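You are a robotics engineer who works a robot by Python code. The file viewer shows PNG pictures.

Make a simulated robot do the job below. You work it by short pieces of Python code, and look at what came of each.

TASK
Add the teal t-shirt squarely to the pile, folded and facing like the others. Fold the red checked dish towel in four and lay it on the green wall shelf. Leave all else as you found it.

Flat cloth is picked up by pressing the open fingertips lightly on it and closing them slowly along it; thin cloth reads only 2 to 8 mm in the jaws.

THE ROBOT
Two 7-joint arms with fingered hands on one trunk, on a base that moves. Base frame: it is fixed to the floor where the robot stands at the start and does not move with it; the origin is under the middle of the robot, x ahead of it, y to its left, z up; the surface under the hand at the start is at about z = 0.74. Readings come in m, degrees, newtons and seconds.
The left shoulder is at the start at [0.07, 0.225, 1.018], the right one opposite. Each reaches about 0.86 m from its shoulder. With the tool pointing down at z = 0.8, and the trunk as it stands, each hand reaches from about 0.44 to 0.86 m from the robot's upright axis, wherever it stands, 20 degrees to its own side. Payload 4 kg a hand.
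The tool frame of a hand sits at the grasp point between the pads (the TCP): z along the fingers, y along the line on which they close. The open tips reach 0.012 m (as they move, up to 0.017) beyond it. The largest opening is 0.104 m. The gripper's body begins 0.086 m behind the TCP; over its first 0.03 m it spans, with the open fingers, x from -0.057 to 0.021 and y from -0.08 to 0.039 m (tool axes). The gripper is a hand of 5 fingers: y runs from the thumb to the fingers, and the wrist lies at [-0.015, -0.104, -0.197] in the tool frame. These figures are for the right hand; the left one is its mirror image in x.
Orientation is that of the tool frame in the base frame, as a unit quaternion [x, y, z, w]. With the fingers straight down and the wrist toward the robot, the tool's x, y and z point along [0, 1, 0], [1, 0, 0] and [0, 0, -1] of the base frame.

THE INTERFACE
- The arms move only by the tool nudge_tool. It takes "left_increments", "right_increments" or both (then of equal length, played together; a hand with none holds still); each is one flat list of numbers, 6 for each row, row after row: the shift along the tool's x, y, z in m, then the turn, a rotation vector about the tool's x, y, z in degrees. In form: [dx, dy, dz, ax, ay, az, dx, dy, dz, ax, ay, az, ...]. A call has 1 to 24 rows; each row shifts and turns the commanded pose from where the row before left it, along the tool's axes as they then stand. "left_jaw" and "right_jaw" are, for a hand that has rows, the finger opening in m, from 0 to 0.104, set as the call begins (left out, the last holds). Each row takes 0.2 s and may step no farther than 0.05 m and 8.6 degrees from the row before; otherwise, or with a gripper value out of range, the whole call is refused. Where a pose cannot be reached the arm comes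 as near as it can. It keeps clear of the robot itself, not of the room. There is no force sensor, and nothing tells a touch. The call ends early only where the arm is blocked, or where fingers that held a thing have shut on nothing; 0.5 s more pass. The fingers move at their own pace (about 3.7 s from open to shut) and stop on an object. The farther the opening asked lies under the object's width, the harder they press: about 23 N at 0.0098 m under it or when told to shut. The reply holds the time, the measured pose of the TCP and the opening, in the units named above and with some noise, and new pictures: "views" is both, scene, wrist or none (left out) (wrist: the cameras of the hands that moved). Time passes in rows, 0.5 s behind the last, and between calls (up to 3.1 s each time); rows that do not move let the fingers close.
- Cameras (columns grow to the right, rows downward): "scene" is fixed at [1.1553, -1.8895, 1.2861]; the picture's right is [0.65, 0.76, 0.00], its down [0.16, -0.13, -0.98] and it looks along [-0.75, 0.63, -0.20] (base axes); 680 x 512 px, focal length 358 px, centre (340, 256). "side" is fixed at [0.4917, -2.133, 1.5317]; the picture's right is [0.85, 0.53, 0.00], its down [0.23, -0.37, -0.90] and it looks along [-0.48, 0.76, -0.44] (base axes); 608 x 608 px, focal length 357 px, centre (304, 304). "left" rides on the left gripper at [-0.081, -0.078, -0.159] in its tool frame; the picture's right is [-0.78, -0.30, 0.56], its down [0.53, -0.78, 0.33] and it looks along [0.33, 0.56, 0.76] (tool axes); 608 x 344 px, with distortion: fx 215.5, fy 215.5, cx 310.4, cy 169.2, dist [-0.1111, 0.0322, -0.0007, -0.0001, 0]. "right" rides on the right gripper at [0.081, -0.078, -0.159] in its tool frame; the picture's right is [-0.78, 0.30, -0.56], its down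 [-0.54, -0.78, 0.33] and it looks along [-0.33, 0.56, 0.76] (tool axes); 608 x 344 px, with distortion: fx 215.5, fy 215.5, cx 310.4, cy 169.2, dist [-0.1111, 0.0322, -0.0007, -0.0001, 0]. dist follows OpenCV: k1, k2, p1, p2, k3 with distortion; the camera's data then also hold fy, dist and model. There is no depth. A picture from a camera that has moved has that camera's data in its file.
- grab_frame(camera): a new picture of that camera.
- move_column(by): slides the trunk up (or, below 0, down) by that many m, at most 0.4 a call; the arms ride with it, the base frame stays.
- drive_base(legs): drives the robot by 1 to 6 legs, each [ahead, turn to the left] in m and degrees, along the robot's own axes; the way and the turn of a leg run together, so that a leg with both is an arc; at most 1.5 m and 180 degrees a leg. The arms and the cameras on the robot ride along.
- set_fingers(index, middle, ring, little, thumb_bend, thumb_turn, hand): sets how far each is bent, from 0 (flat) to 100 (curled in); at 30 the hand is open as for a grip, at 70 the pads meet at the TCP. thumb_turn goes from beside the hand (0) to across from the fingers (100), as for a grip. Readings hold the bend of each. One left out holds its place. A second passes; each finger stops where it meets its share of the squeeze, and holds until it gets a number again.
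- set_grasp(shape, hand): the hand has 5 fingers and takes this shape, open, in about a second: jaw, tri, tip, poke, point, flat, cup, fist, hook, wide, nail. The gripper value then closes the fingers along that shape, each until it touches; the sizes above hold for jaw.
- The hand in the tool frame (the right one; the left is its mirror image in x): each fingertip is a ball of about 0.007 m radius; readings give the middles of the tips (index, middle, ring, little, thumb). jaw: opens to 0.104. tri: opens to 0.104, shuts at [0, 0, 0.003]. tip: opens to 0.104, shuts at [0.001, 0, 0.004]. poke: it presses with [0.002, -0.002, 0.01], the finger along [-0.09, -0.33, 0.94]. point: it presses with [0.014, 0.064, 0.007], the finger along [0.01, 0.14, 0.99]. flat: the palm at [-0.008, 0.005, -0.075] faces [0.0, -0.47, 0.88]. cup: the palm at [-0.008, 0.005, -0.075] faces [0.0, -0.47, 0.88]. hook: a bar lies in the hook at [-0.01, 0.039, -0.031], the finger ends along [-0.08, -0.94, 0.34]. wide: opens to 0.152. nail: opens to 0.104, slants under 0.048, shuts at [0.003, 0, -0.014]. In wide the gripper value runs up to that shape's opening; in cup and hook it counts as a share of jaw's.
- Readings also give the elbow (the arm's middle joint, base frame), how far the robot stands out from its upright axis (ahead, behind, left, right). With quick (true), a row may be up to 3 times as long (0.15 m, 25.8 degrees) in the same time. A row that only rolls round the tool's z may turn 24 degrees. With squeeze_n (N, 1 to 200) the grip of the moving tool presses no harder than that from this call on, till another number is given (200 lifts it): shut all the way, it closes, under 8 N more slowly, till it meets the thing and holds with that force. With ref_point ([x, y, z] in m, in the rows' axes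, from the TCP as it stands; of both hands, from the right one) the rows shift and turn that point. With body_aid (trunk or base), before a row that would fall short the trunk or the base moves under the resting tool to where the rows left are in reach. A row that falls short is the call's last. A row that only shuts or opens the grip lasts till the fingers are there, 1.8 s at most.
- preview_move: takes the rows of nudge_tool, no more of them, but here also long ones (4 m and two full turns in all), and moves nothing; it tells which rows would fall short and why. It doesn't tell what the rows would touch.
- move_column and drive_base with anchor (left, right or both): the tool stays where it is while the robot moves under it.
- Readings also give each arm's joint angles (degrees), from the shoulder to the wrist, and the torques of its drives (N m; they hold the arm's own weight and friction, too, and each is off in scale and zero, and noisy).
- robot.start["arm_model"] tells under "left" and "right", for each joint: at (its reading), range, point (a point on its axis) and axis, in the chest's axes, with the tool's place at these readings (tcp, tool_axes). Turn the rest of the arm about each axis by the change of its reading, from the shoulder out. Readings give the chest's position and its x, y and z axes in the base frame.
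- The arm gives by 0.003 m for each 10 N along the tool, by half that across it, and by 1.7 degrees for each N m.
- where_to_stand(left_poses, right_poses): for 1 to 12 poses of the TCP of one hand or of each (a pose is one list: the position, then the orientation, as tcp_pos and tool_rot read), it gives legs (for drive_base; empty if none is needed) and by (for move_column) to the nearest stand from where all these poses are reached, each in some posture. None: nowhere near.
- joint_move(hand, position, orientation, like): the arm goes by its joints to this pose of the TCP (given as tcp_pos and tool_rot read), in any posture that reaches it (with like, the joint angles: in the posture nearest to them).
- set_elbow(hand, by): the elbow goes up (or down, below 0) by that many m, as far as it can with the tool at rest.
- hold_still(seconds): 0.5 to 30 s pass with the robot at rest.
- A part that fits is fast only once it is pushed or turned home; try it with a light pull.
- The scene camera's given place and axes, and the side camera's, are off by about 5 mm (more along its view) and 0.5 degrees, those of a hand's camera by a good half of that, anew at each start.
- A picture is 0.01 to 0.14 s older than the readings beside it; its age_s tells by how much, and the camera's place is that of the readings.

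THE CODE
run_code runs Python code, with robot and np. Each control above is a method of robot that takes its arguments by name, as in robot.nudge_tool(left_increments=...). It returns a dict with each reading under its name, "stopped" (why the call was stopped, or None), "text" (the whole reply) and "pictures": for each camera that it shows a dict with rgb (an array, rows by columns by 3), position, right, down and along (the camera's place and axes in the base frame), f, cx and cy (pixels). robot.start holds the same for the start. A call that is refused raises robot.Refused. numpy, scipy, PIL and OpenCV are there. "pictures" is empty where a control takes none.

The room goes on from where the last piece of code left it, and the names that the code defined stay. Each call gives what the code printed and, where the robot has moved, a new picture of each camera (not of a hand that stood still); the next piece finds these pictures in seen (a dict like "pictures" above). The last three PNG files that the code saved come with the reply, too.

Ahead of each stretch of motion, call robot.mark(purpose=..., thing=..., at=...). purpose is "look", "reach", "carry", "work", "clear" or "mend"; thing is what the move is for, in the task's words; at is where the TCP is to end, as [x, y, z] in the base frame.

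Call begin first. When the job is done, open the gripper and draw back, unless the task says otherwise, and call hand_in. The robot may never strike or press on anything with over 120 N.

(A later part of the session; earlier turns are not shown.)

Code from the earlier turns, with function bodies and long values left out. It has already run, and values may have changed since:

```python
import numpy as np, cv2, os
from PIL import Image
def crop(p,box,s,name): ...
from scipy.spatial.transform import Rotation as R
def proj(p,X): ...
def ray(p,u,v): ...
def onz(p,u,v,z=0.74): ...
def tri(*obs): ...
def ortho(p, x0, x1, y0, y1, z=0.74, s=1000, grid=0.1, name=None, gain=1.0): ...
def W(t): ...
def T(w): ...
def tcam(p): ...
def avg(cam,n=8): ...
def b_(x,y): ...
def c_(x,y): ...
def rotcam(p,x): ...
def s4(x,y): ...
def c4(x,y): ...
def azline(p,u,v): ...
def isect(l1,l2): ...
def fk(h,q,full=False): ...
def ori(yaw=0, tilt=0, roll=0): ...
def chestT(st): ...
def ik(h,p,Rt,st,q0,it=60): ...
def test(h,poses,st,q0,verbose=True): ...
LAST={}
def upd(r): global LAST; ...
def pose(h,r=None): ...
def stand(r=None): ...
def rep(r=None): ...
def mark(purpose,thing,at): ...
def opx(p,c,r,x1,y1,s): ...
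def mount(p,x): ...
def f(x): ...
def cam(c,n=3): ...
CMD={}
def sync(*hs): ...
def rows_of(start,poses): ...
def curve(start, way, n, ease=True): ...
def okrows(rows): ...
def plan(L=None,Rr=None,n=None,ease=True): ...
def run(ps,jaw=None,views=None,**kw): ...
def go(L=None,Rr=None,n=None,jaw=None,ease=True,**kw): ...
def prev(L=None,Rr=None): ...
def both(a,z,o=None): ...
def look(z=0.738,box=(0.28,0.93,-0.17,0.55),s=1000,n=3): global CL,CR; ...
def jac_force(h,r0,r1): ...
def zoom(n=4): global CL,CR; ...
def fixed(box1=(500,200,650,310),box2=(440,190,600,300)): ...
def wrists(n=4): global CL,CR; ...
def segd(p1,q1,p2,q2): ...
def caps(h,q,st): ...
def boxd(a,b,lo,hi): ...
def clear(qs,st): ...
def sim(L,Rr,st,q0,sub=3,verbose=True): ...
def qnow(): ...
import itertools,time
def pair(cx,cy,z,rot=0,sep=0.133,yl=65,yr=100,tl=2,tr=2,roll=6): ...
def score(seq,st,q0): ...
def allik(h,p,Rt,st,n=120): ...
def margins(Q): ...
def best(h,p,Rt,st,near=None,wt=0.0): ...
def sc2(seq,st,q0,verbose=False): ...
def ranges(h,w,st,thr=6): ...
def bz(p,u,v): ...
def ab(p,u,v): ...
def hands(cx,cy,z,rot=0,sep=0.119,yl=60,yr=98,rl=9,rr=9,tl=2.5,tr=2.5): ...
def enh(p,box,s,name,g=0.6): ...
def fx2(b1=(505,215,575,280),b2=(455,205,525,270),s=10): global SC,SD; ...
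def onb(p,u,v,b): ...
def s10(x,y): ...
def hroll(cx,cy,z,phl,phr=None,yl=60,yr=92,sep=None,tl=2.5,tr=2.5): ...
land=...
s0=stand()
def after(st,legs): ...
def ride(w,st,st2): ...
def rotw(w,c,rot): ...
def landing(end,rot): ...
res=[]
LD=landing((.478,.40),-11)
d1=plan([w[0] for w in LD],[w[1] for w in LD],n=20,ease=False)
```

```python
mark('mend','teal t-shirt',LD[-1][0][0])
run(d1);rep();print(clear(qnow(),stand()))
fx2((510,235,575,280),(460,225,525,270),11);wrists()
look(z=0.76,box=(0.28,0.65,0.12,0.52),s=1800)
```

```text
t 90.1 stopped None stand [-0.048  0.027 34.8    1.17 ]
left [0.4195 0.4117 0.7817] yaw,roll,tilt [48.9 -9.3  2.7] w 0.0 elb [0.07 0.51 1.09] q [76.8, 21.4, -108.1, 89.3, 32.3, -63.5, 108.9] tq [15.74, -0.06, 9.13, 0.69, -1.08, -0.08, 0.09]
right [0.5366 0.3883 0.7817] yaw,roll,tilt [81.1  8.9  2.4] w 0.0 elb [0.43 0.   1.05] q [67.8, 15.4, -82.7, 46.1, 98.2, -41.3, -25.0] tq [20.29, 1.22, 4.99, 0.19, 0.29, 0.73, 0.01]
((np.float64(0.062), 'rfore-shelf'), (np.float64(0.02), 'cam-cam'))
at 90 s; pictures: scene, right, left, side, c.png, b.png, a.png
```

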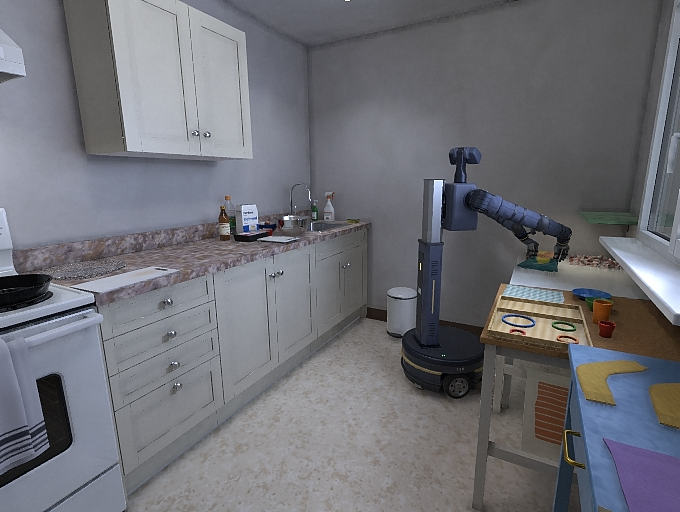

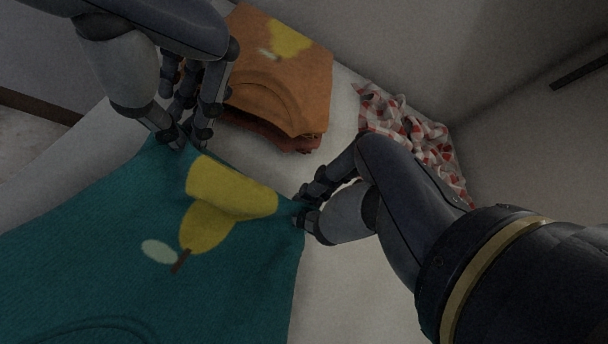

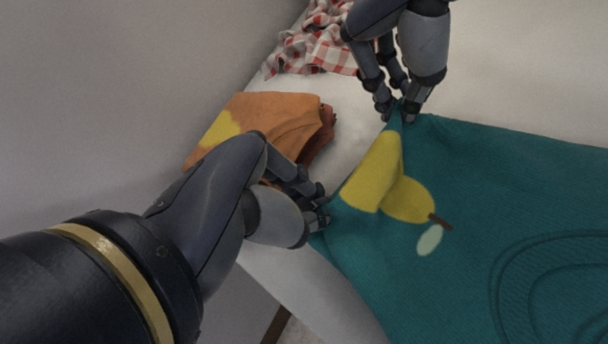

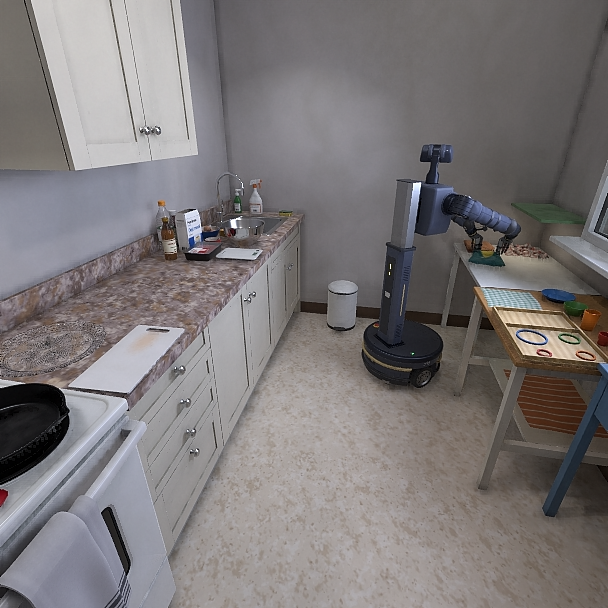

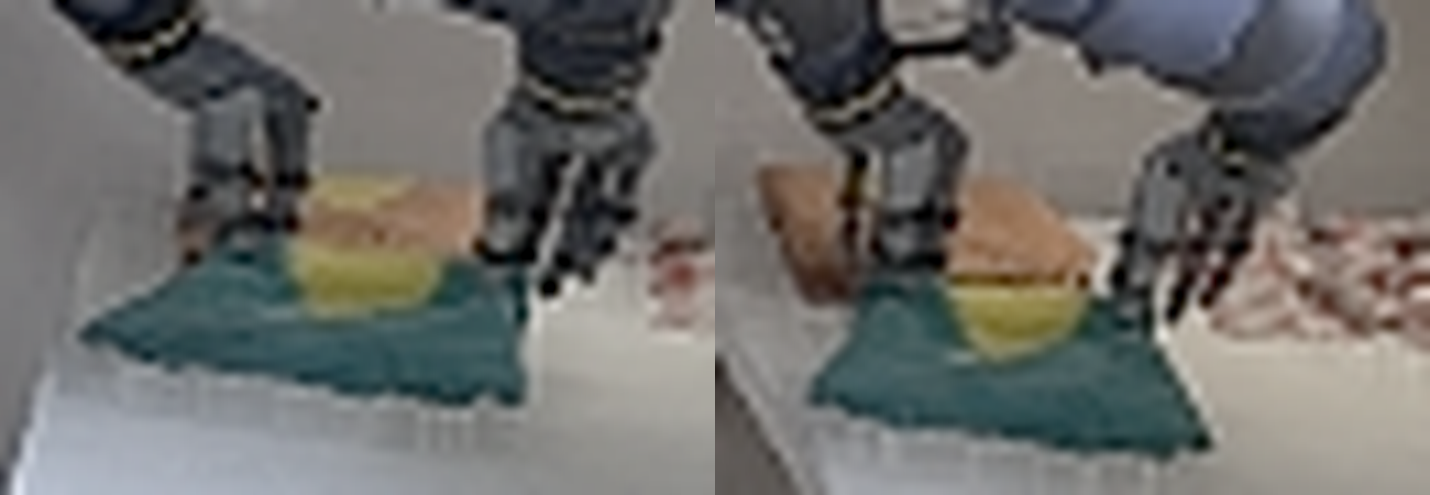

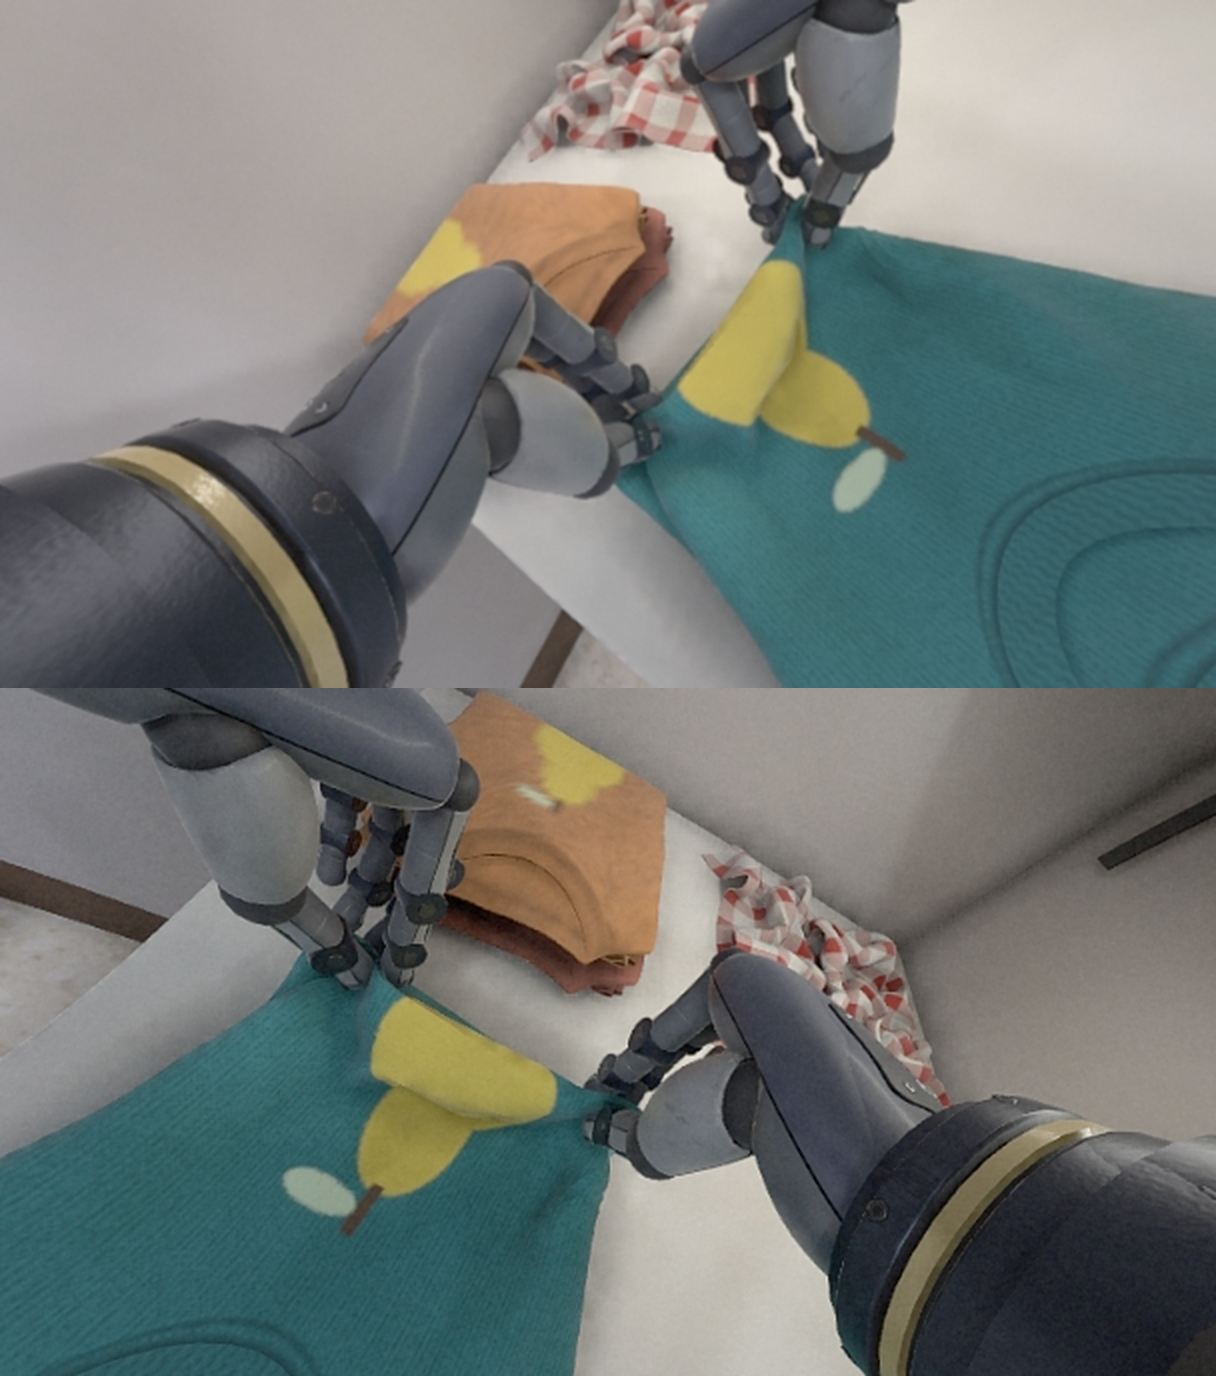

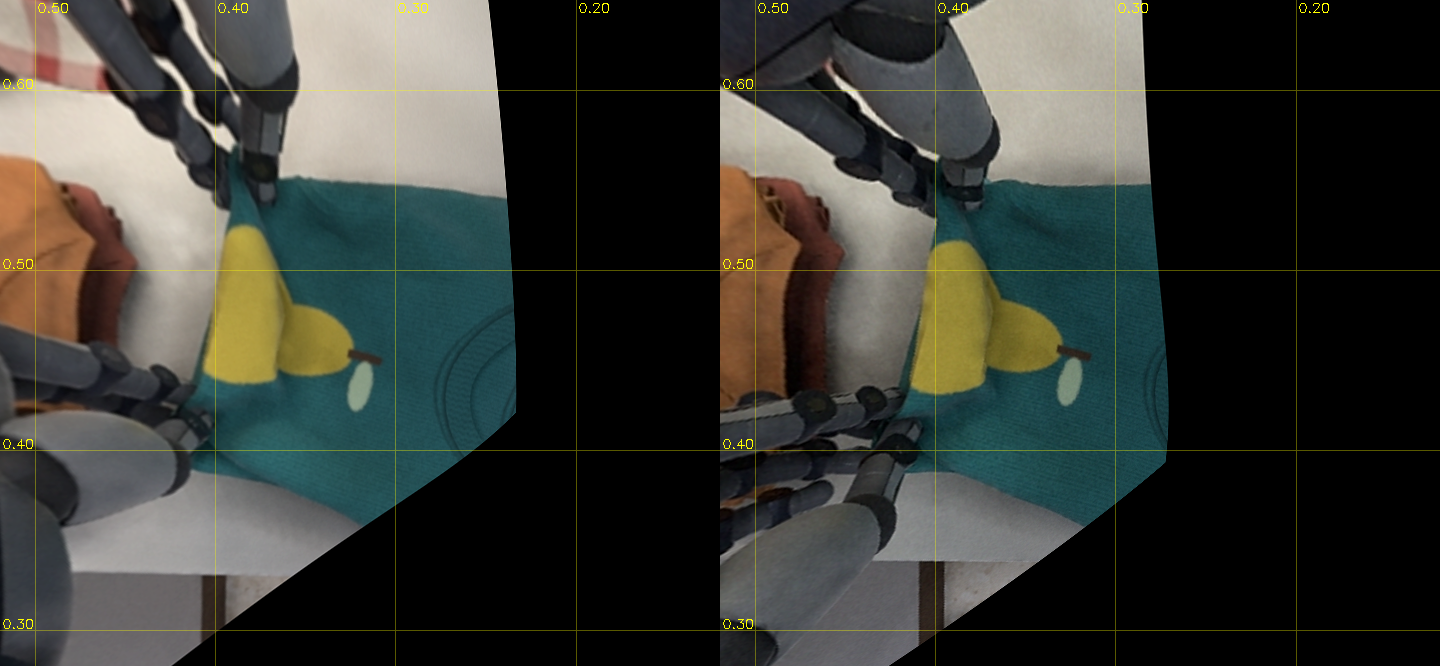

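```python
SC=cam('scene',16);SD=cam('side',16)
def s11(x,y):return(SC,510+x/11-.5,235+y/11-.5)
def d11(x,y):return(SD,460+(x-715)/11-.5,225+y/11-.5)
print('near',tri(s11(82,335),d11(812,398)),'far',tri(s11(525,400),d11(1213,443)))
for z in(0.745,0.755,0.765):print(z,onz(*s11(82,335),z),onz(*d11(812,398),z),onz(*s11(525,400),z),onz(*d11(1213,443),z))
a=ortho(SC,0.25,0.65,0.05,0.55,z=0.755,s=1400,grid=0.05,gain=1.3);b=ortho(SD,0.25,0.65,0.05,0.55,z=0.755,s=1400,grid=0.05,gain=1.3)
Image.fromarray(np.hstack([a,b])).save('a.png')
```

```text
near (array([0.3348, 0.2557, 0.7484]), [0.0006, 0.0006]) far (array([0.5513, 0.2245, 0.7437]), [0.0021, 0.0021])
0.745 [0.3343 0.2684 0.745 ] [0.3383 0.2683 0.745 ] [0.5497 0.2098 0.745 ] [0.5527 0.2269 0.745 ]
0.755 [0.3355 0.223  0.755 ] [0.3301 0.2373 0.755 ] [0.547  0.1655 0.755 ] [0.5417 0.1965 0.755 ]
0.765 [0.3367 0.1777 0.765 ] [0.3219 0.2063 0.765 ] [0.5442 0.1212 0.765 ] [0.5308 0.166  0.765 ]
at 90 s; pictures: a.png
```

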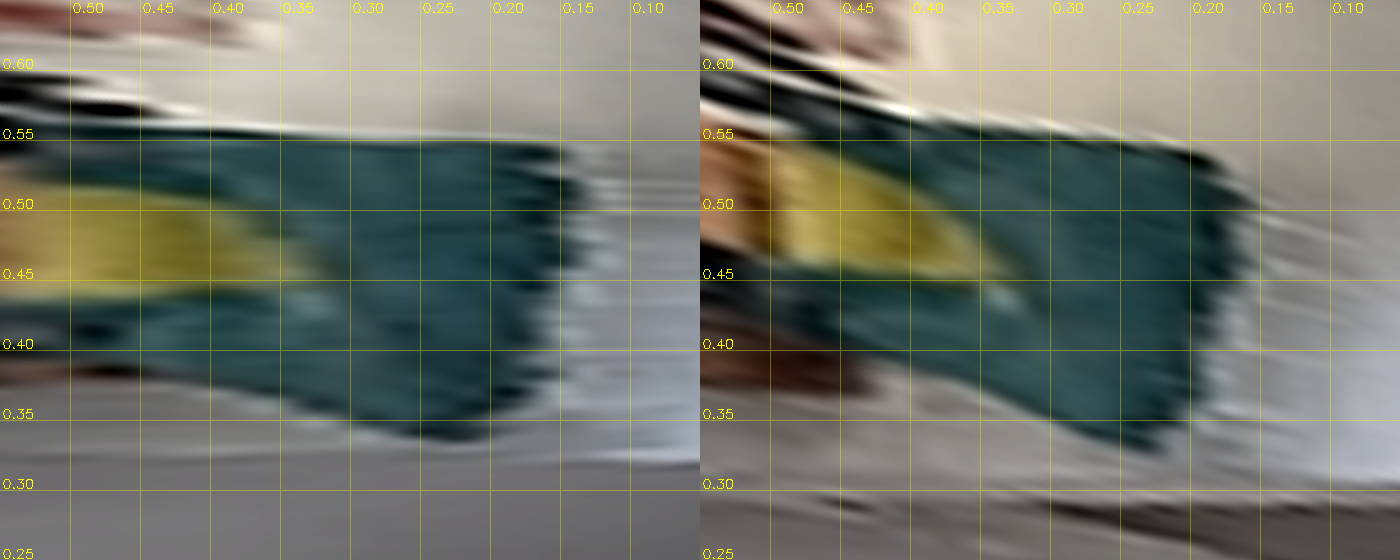

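```python
end=(.478,.40)
def hp(a,b,z,**k): return rotw(hands(a,b,z,**k),end,-11)
kk=dict(yl=60,yr=92)
w0=[hp(.478,.40+.0016*(i+1),.782-.002*min(i+1,3),**kk) for i in range(5)]
w=[hp(.478,.40,.83,**kk),hp(.478,.30,.86,sep=.14,**kk),hp(.478,.23,.85,sep=.145,**kk)]
ps={h:[s[i] for s in w0]+curve(w0[-1][i],[s[i] for s in w],9) for i,h in enumerate(('left','right'))}
print([okrows(rows_of(CMD[h],ps[h])) for h in ps]);prev(ps['left'],ps['right'])
mark('mend','teal t-shirt',w[-1][0][0])
run(ps,jaw=0.036);rep()
fx2((510,235,575,280),(460,225,525,270),11);wrists()
look(z=0.76,box=(0.28,0.65,0.12,0.52),s=1800)
```

```text
[np.True_, np.True_]
every row is in reach
t 93.5 stopped None stand [-0.048  0.027 34.8    1.169]
left [0.3735 0.2481 0.8496] yaw,roll,tilt [49.  -9.2  2.2] w 0.0344 elb [0.13 0.46 1.11] q [80.1, 8.4, -104.6, 107.8, 37.0, -90.3, 123.4] tq [14.3, -0.28, 9.99, 0.67, -1.15, -0.04, 0.06]
right [0.5167 0.2194 0.8492] yaw,roll,tilt [81.1  8.8  2.6] w 0.0363 elb [ 0.46 -0.19  1.1 ] q [72.5, 50.9, -88.1, 91.8, 93.2, -40.2, -8.9] tq [16.13, 2.13, 7.12, -0.4, 0.32, 0.71, 0.04]
at 94 s; pictures: scene, right, left, side, c.png, b.png, a.png
```

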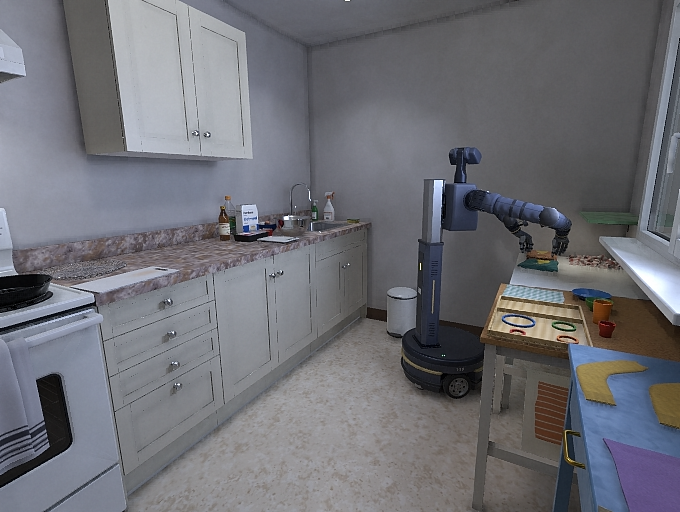

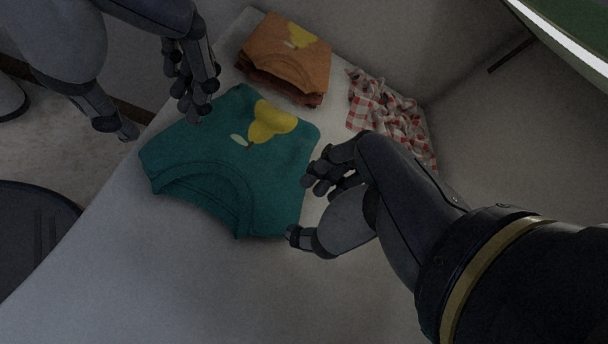

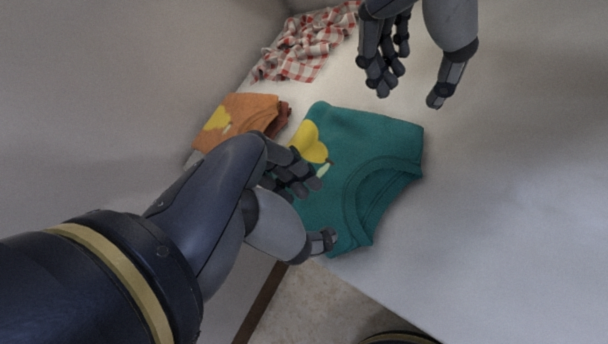

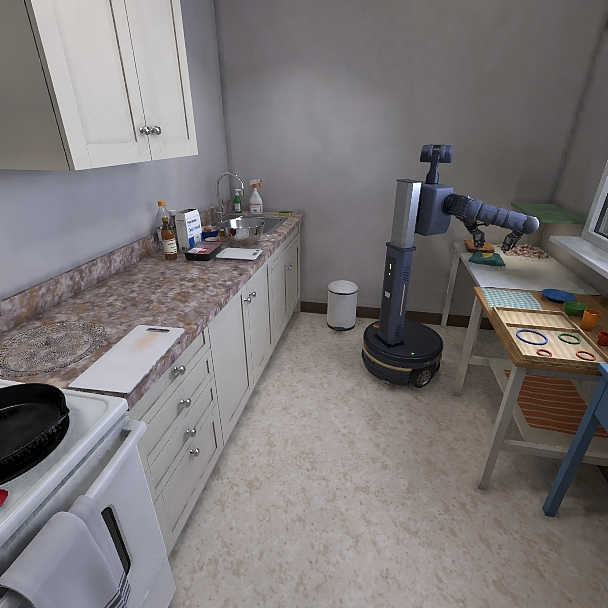

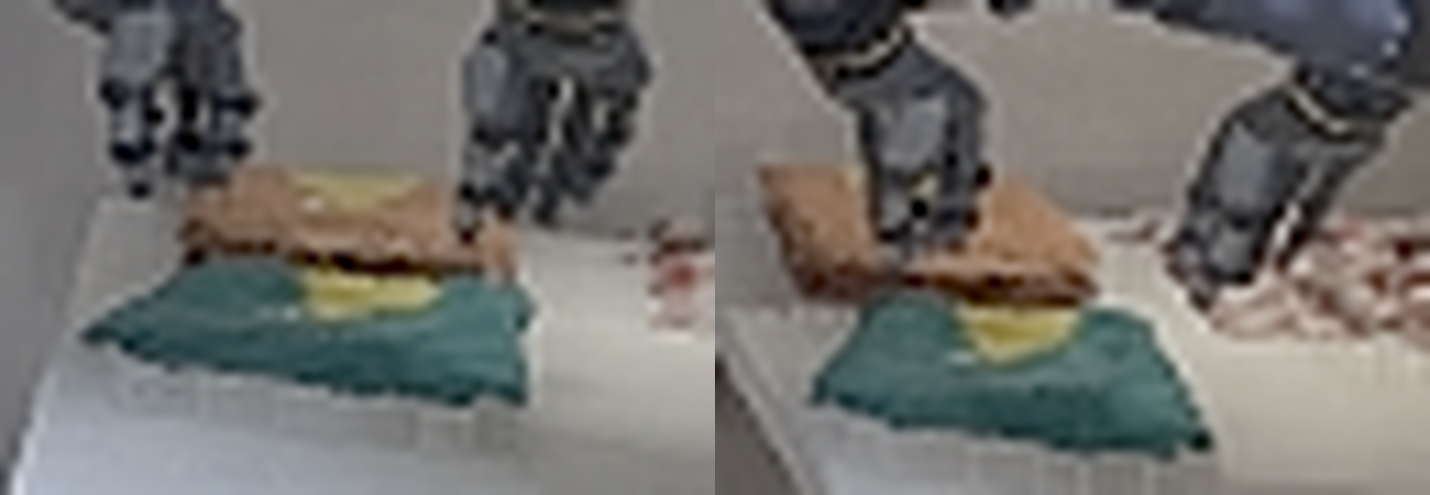

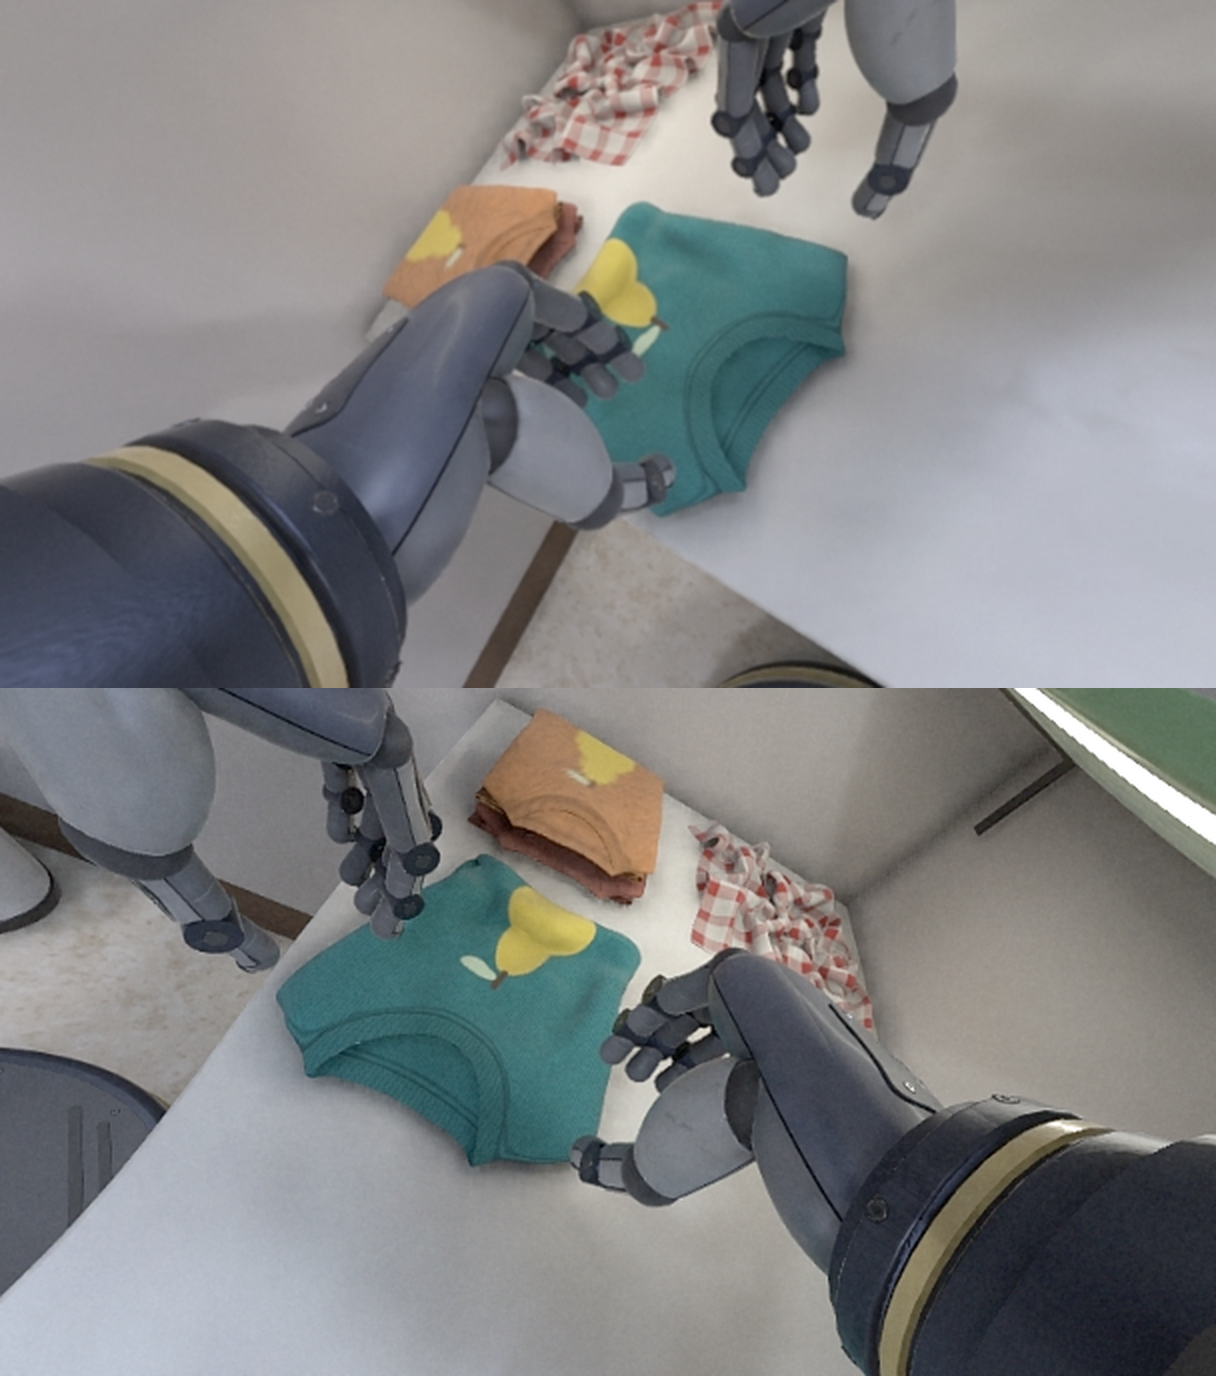

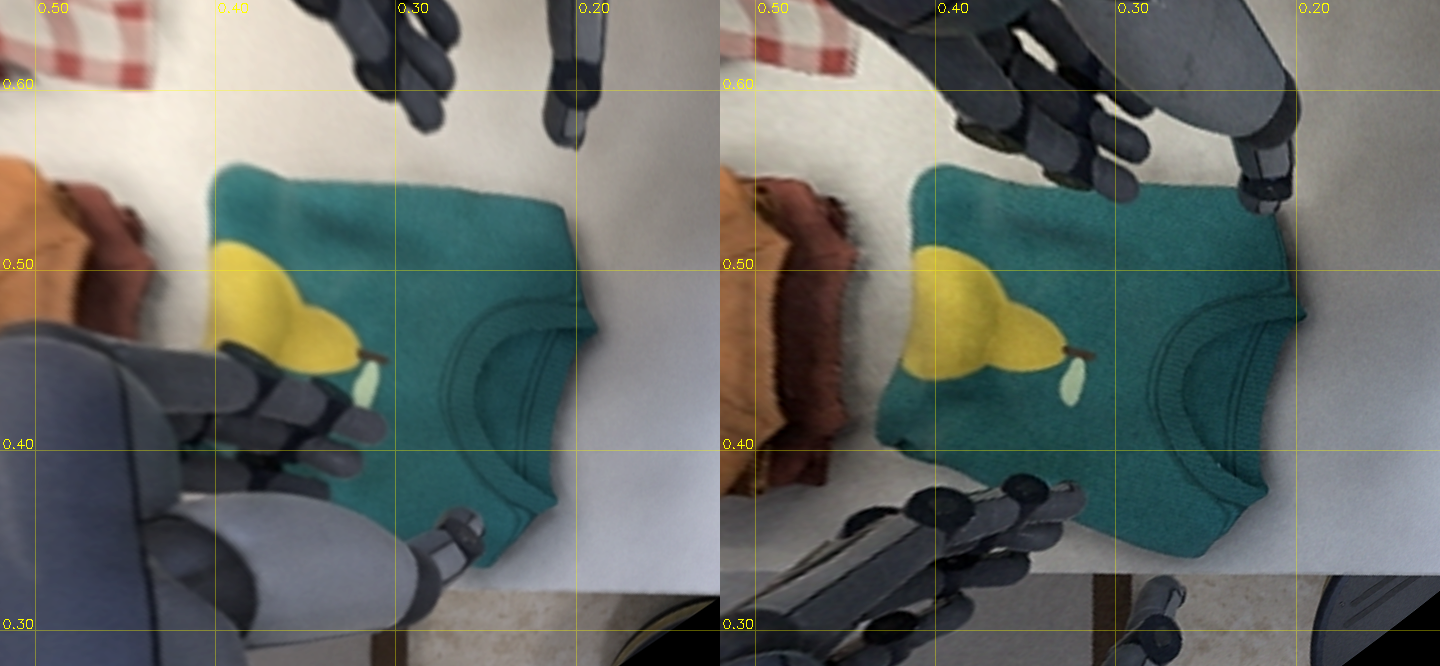

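```python
CL=cam('left',8);CR=cam('right',8)
pts={'nearsh':((661,515),(277,995)),'nearneck':((742,489),(305,1075)),'farneck':((844,353),(470,1165)),'farfold':((633,204),(638,950)),'leaf':((647,339),(478,968))}
X={}
for n,(l,r_) in pts.items():
    X[n],e=tri((CL,l[0]/2,l[1]/2),(CR,r_[0]/2,(r_[1]-688)/2));print(n,X[n],e)
for z in(0.75,0.76):print(z,'farsh',onz(CL,847/2,255/2,z),'nearsh',onz(CR,277/2,(995-688)/2,z),'nearfold',onz(CR,482/2,(855-688)/2,z+.01))
enh(CL,(270,80,440,270),5,'a.png');enh(CR,(120,70,340,260),5,'b.png',0.5)
```

```text
nearsh [0.3346 0.2576 0.7436] [0.0031, 0.0031]
nearneck [0.3715 0.2173 0.7451] [0.0024, 0.0024]
farneck [0.4755 0.1942 0.7421] [0.0037, 0.0037]
farfold [0.5518 0.3943 0.7656] [0.003, 0.003]
leaf [0.4379 0.319  0.7597] [0.0032, 0.0032]
0.75 farsh [0.5415 0.2091 0.75  ] nearsh [0.3373 0.2581 0.75  ] nearfold [0.4053 0.4295 0.76  ]
0.76 farsh [0.5346 0.2069 0.76  ] nearsh [0.3414 0.2537 0.76  ] nearfold [0.407  0.4183 0.77  ]
at 94 s; pictures: a.png, b.png
```

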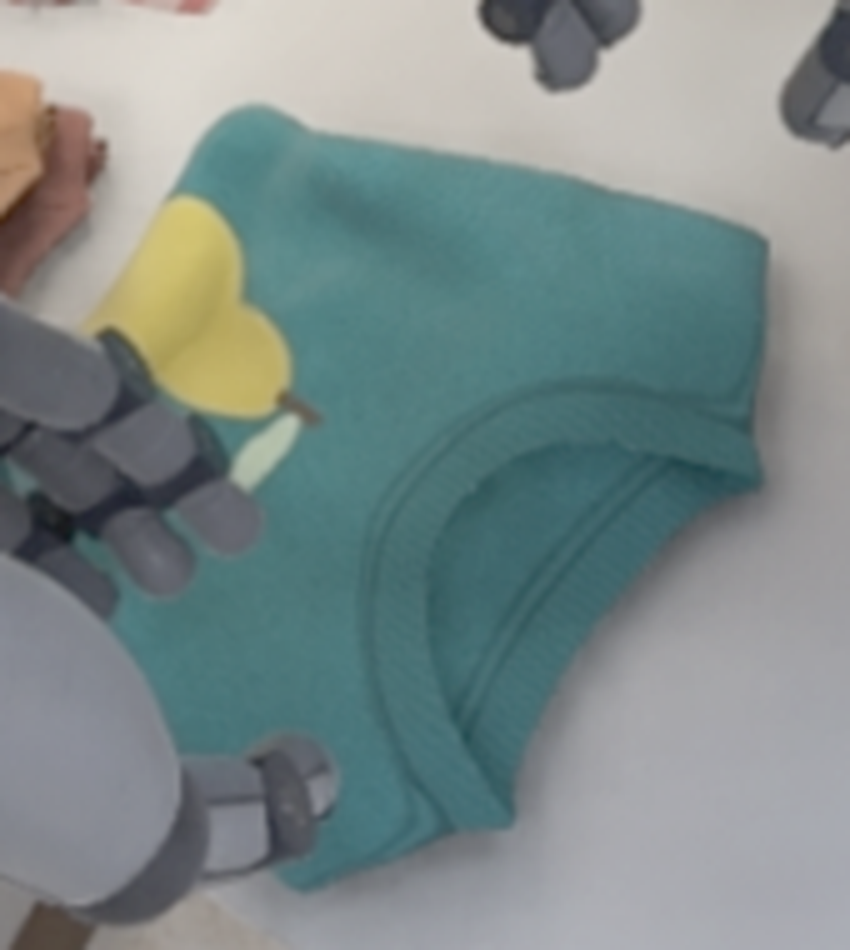

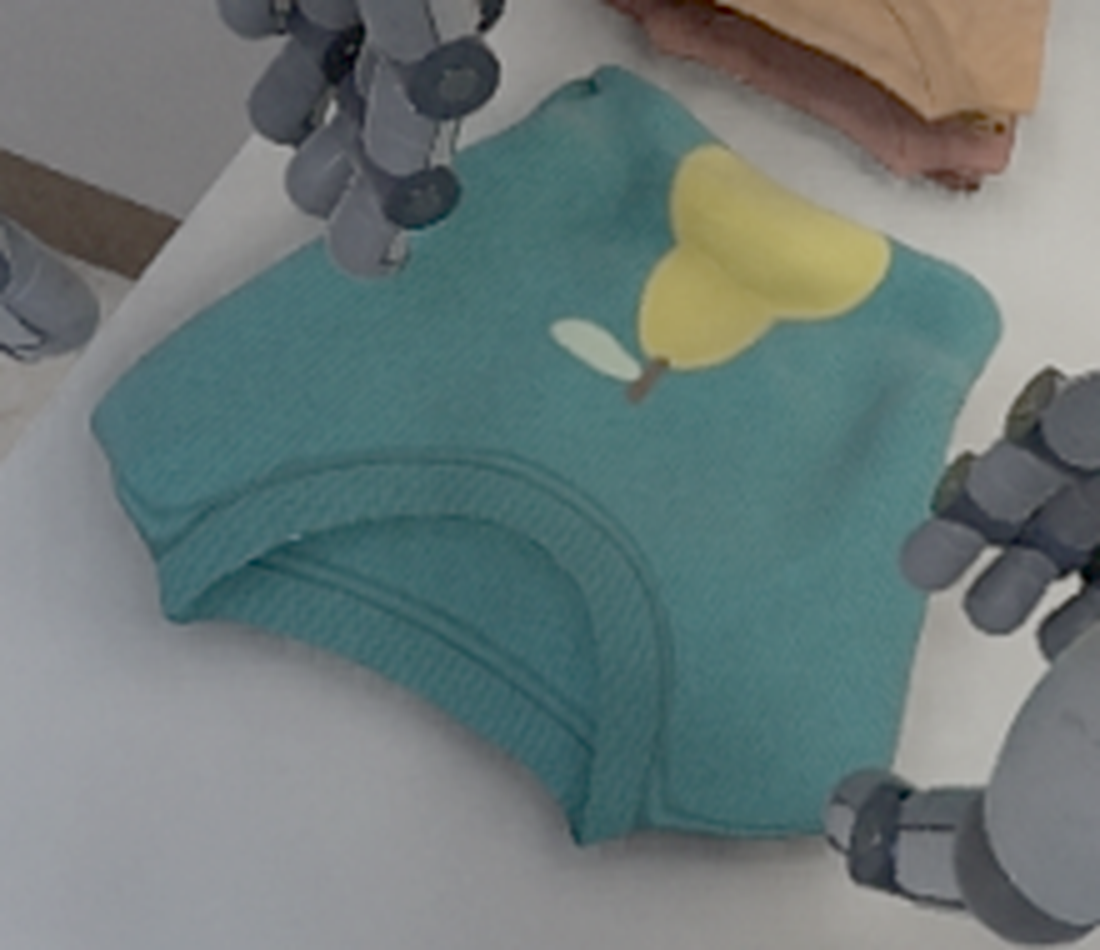

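```python
kn=dict(yl=56,yr=98,rl=9,rr=9,sep=0.102)
PC=(0.432,0.243)
def hn(z,d=0.0,rot=-13,**k):
    return hands(PC[0]+d*np.sin(np.radians(13)),PC[1]+d*np.cos(np.radians(13)),z,rot=rot,**{**kn,**k})
seq=[hn(.785),hn(.752),hn(.80,.015),hn(.88,.06),hn(.975,.10)]
sim([s[0] for s in seq],[s[1] for s in seq],stand(),qnow());prev([s[0] for s in seq],[s[1] for s in seq])
mark('reach','teal t-shirt',seq[1][0][0])
go([seq[0][0],seq[1][0]],[seq[0][1],seq[1][1]],n=7);rep()
mark('work','teal t-shirt',seq[1][0][0])
run({'left':[seq[1][0]]*8,'right':[seq[1][1]]*8},jaw=0.0);rep()
wrists()
```

```text
l e0.000/0 m33(j2) el[0.12 0.46 1.08] | r e0.000/0 m55(j4) el[ 0.45 -0.17  1.07] |  ((np.float64(0.107), 'rfore-shelf'), (np.float64(0.017), 'cam-cam'))
   l e0.000/0 m32(j2) el[0.11 0.46 1.05] | r e0.000/0 m56(j3) el[ 0.45 -0.16  1.05] |  ((np.float64(0.075), 'lwrist-table'), (np.float64(0.017), 'cam-cam'))
   l e0.000/0 m35(j2) el[0.11 0.47 1.08] | r e0.000/0 m56(j4) el[ 0.45 -0.16  1.08] |  ((np.float64(0.094), 'rfore-shelf'), (np.float64(0.017), 'cam-cam'))
   l e0.000/0 m36(j6) el[0.09 0.5  1.13] | r e0.000/0 m59(j4) el[ 0.46 -0.13  1.11] |  ((np.float64(0.072), 'rfore-shelf'), (np.float64(0.017), 'cam-cam'))
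   l e0.000/0 m35(j6) el[0.07 0.52 1.19] | r e0.000/0 m56(j2) el[ 0.47 -0.09  1.15] |  ((np.float64(0.073), 'rhand-shelf'), (np.float64(0.017), 'cam-cam'))
every row is in reach
t 95.4 stopped None stand [-0.048  0.027 34.8    1.17 ]
left [0.3828 0.2553 0.7578] yaw,roll,tilt [43.1 -8.9  3.1] w 0.0355 elb [0.12 0.46 1.06] q [71.9, 8.1, -112.1, 97.8, 25.6, -77.5, 121.2] tq [9.78, -0.94, 4.71, 1.1, 0.67, 0.42, 0.14]
right [0.4817 0.2326 0.7577] yaw,roll,tilt [85.2  8.7  3.1] w 0.0363 elb [ 0.45 -0.17  1.06] q [63.3, 44.8, -90.8, 86.0, 91.5, -31.3, -15.6] tq [10.82, 3.7, 2.59, -0.86, -0.34, -0.13, 0.03]
t 99.0 stopped None stand [-0.048  0.027 34.8    1.169]
left [0.3836 0.2556 0.757 ] yaw,roll,tilt [42.9 -8.9  3.1] w 0.0015 elb [0.12 0.46 1.06] q [72.0, 8.2, -112.2, 97.7, 25.6, -77.3, 120.9] tq [9.85, -0.4, 4.95, 1.34, 0.92, 0.02, 0.01]
right [0.4817 0.2332 0.7587] yaw,roll,tilt [85.3  8.7  3. ] w 0.0 elb [ 0.45 -0.16  1.06] q [63.5, 44.8, -90.8, 86.2, 91.3, -31.5, -15.3] tq [10.0, 4.06, 1.73, -1.61, -0.36, -0.43, -0.04]
at 99 s; pictures: scene, right, left, side, b.png
```

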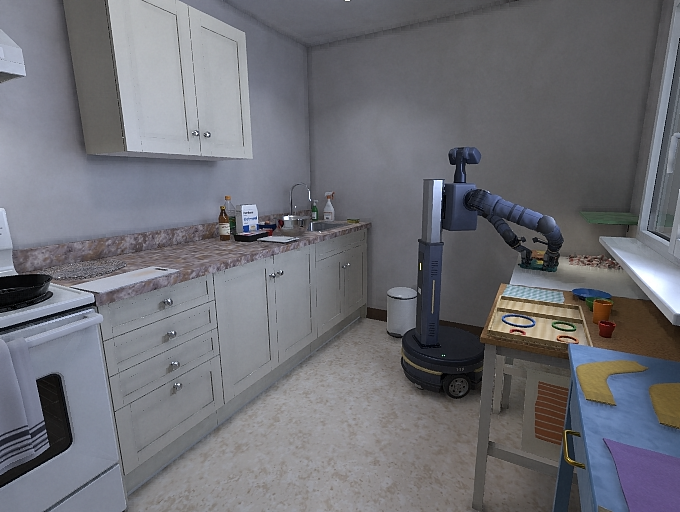

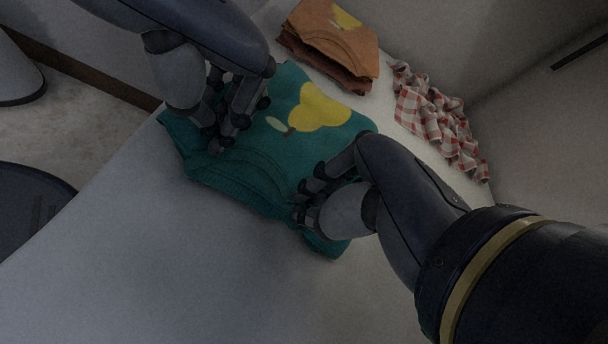

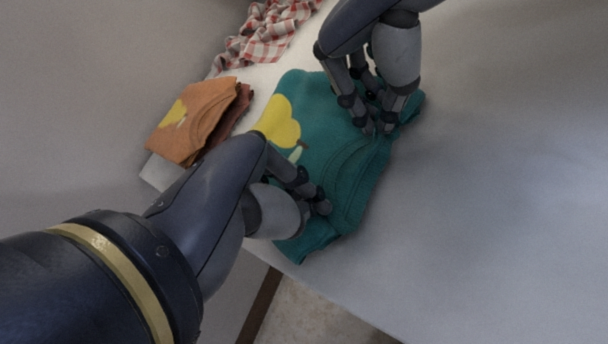

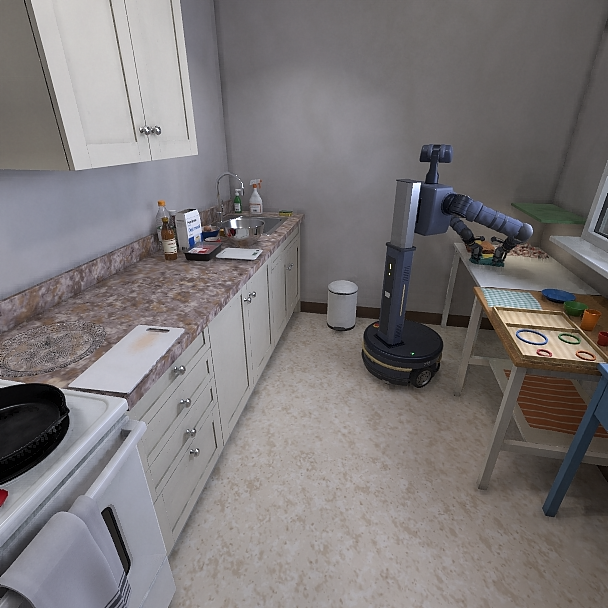

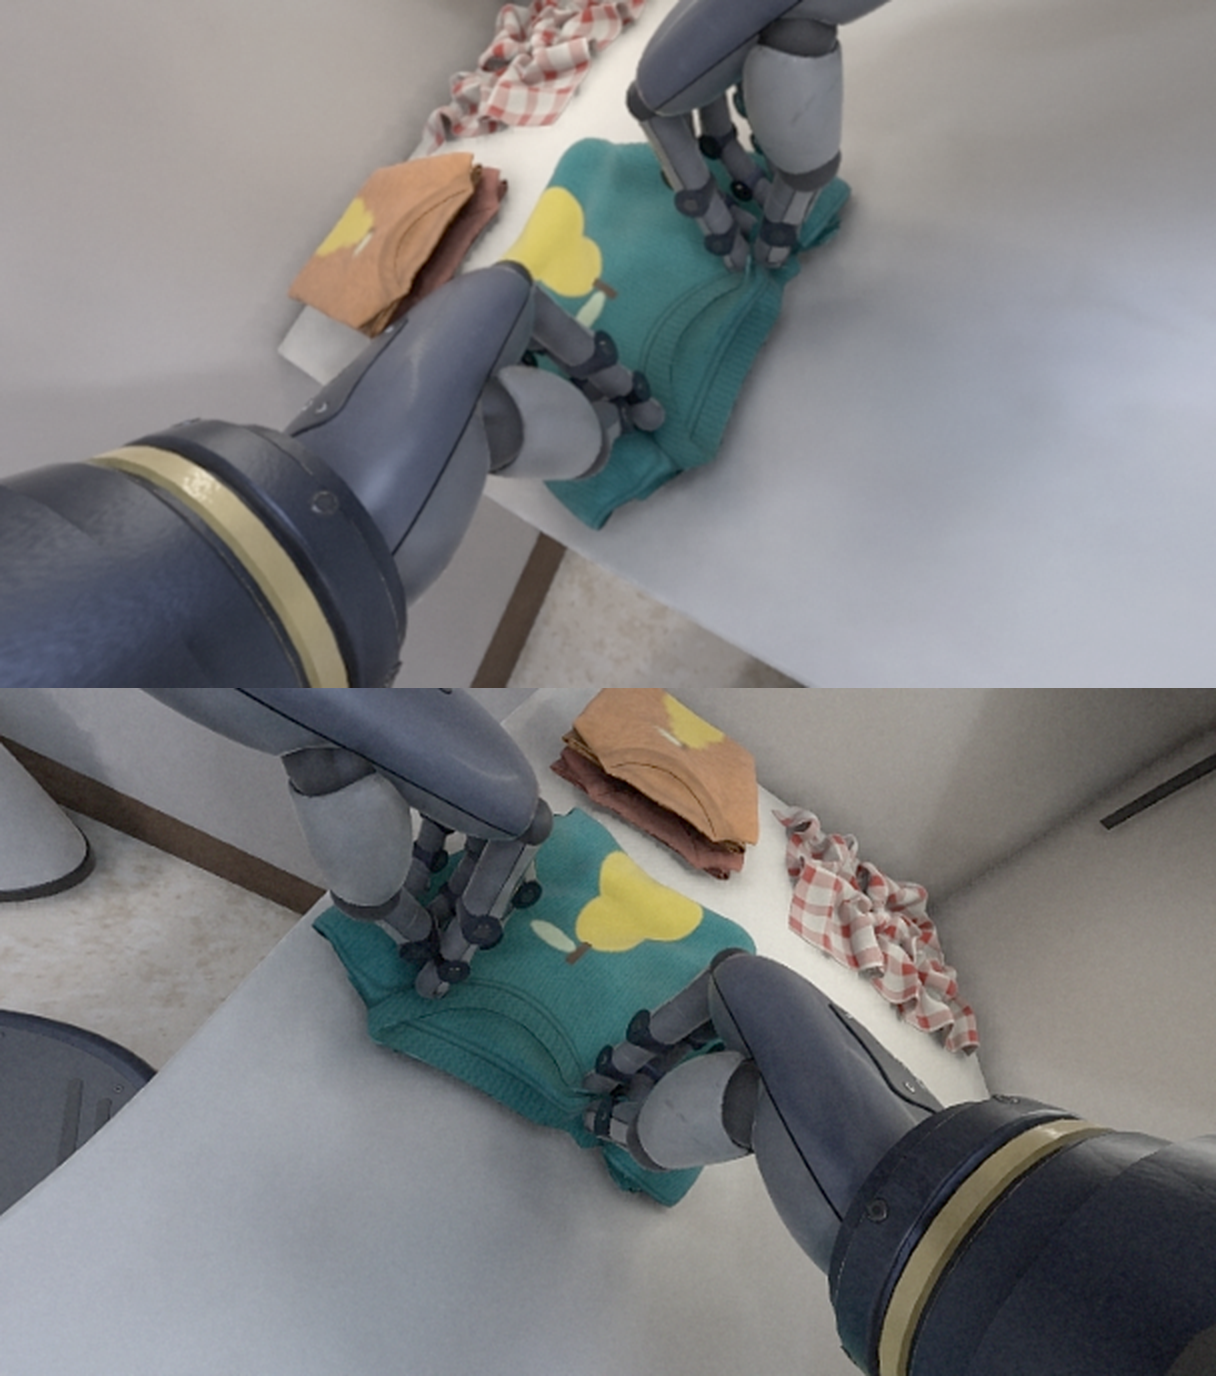

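```python
print(LAST['left_fingertips'],LAST['right_fingertips'],LAST['left_bend'])
mark('carry','teal t-shirt',[0.412,0.50,0.80])
s=hn(.81,.015)
go([s[0]],[s[1]],n=5);rep();print(LAST['left_fingertips'])
fx2((510,235,575,280),(460,225,525,270),11);wrists()
```

```text
[[-0.0062, -0.0018, 0.0024], [0.0111, 0.0145, 0.0024], [0.0272, 0.0096, -0.0007], [0.0422, 0.0075, -0.0121], [0.0032, 0.0072, -0.0018]] [[0.0079, 0.0051, 0.004], [-0.0103, 0.0086, 0.0026], [-0.0271, 0.0005, -0.001], [-0.0435, 0.0023, -0.0121], [-0.0005, -0.0077, 0.0026]] [72.0, 67.0, 70.0, 71.0, 74.0, 100.0]
t 100.4 stopped None stand [-0.048  0.027 34.8    1.169]
left [0.3852 0.2699 0.8105] yaw,roll,tilt [43.1 -8.8  2.5] w 0.0 elb [0.12 0.47 1.1 ] q [78.5, 11.3, -109.3, 103.7, 32.1, -79.4, 118.6] tq [14.41, -0.72, 9.9, 0.91, -1.19, -0.17, 0.2]
right [0.4858 0.2456 0.8099] yaw,roll,tilt [85.1  8.9  2.4] w 0.0 elb [ 0.46 -0.16  1.08] q [68.7, 45.4, -89.3, 89.6, 90.4, -37.3, -9.9] tq [15.84, 2.7, 7.32, 0.39, 0.3, 0.68, 0.07]
[[-0.0066, -0.0015, 0.0026], [0.0104, 0.0153, 0.0037], [0.027, 0.0102, -0.0001], [0.0422, 0.0075, -0.0121], [0.0046, 0.0029, -0.0009]]
at 100 s; pictures: scene, right, left, side, c.png, b.png
```

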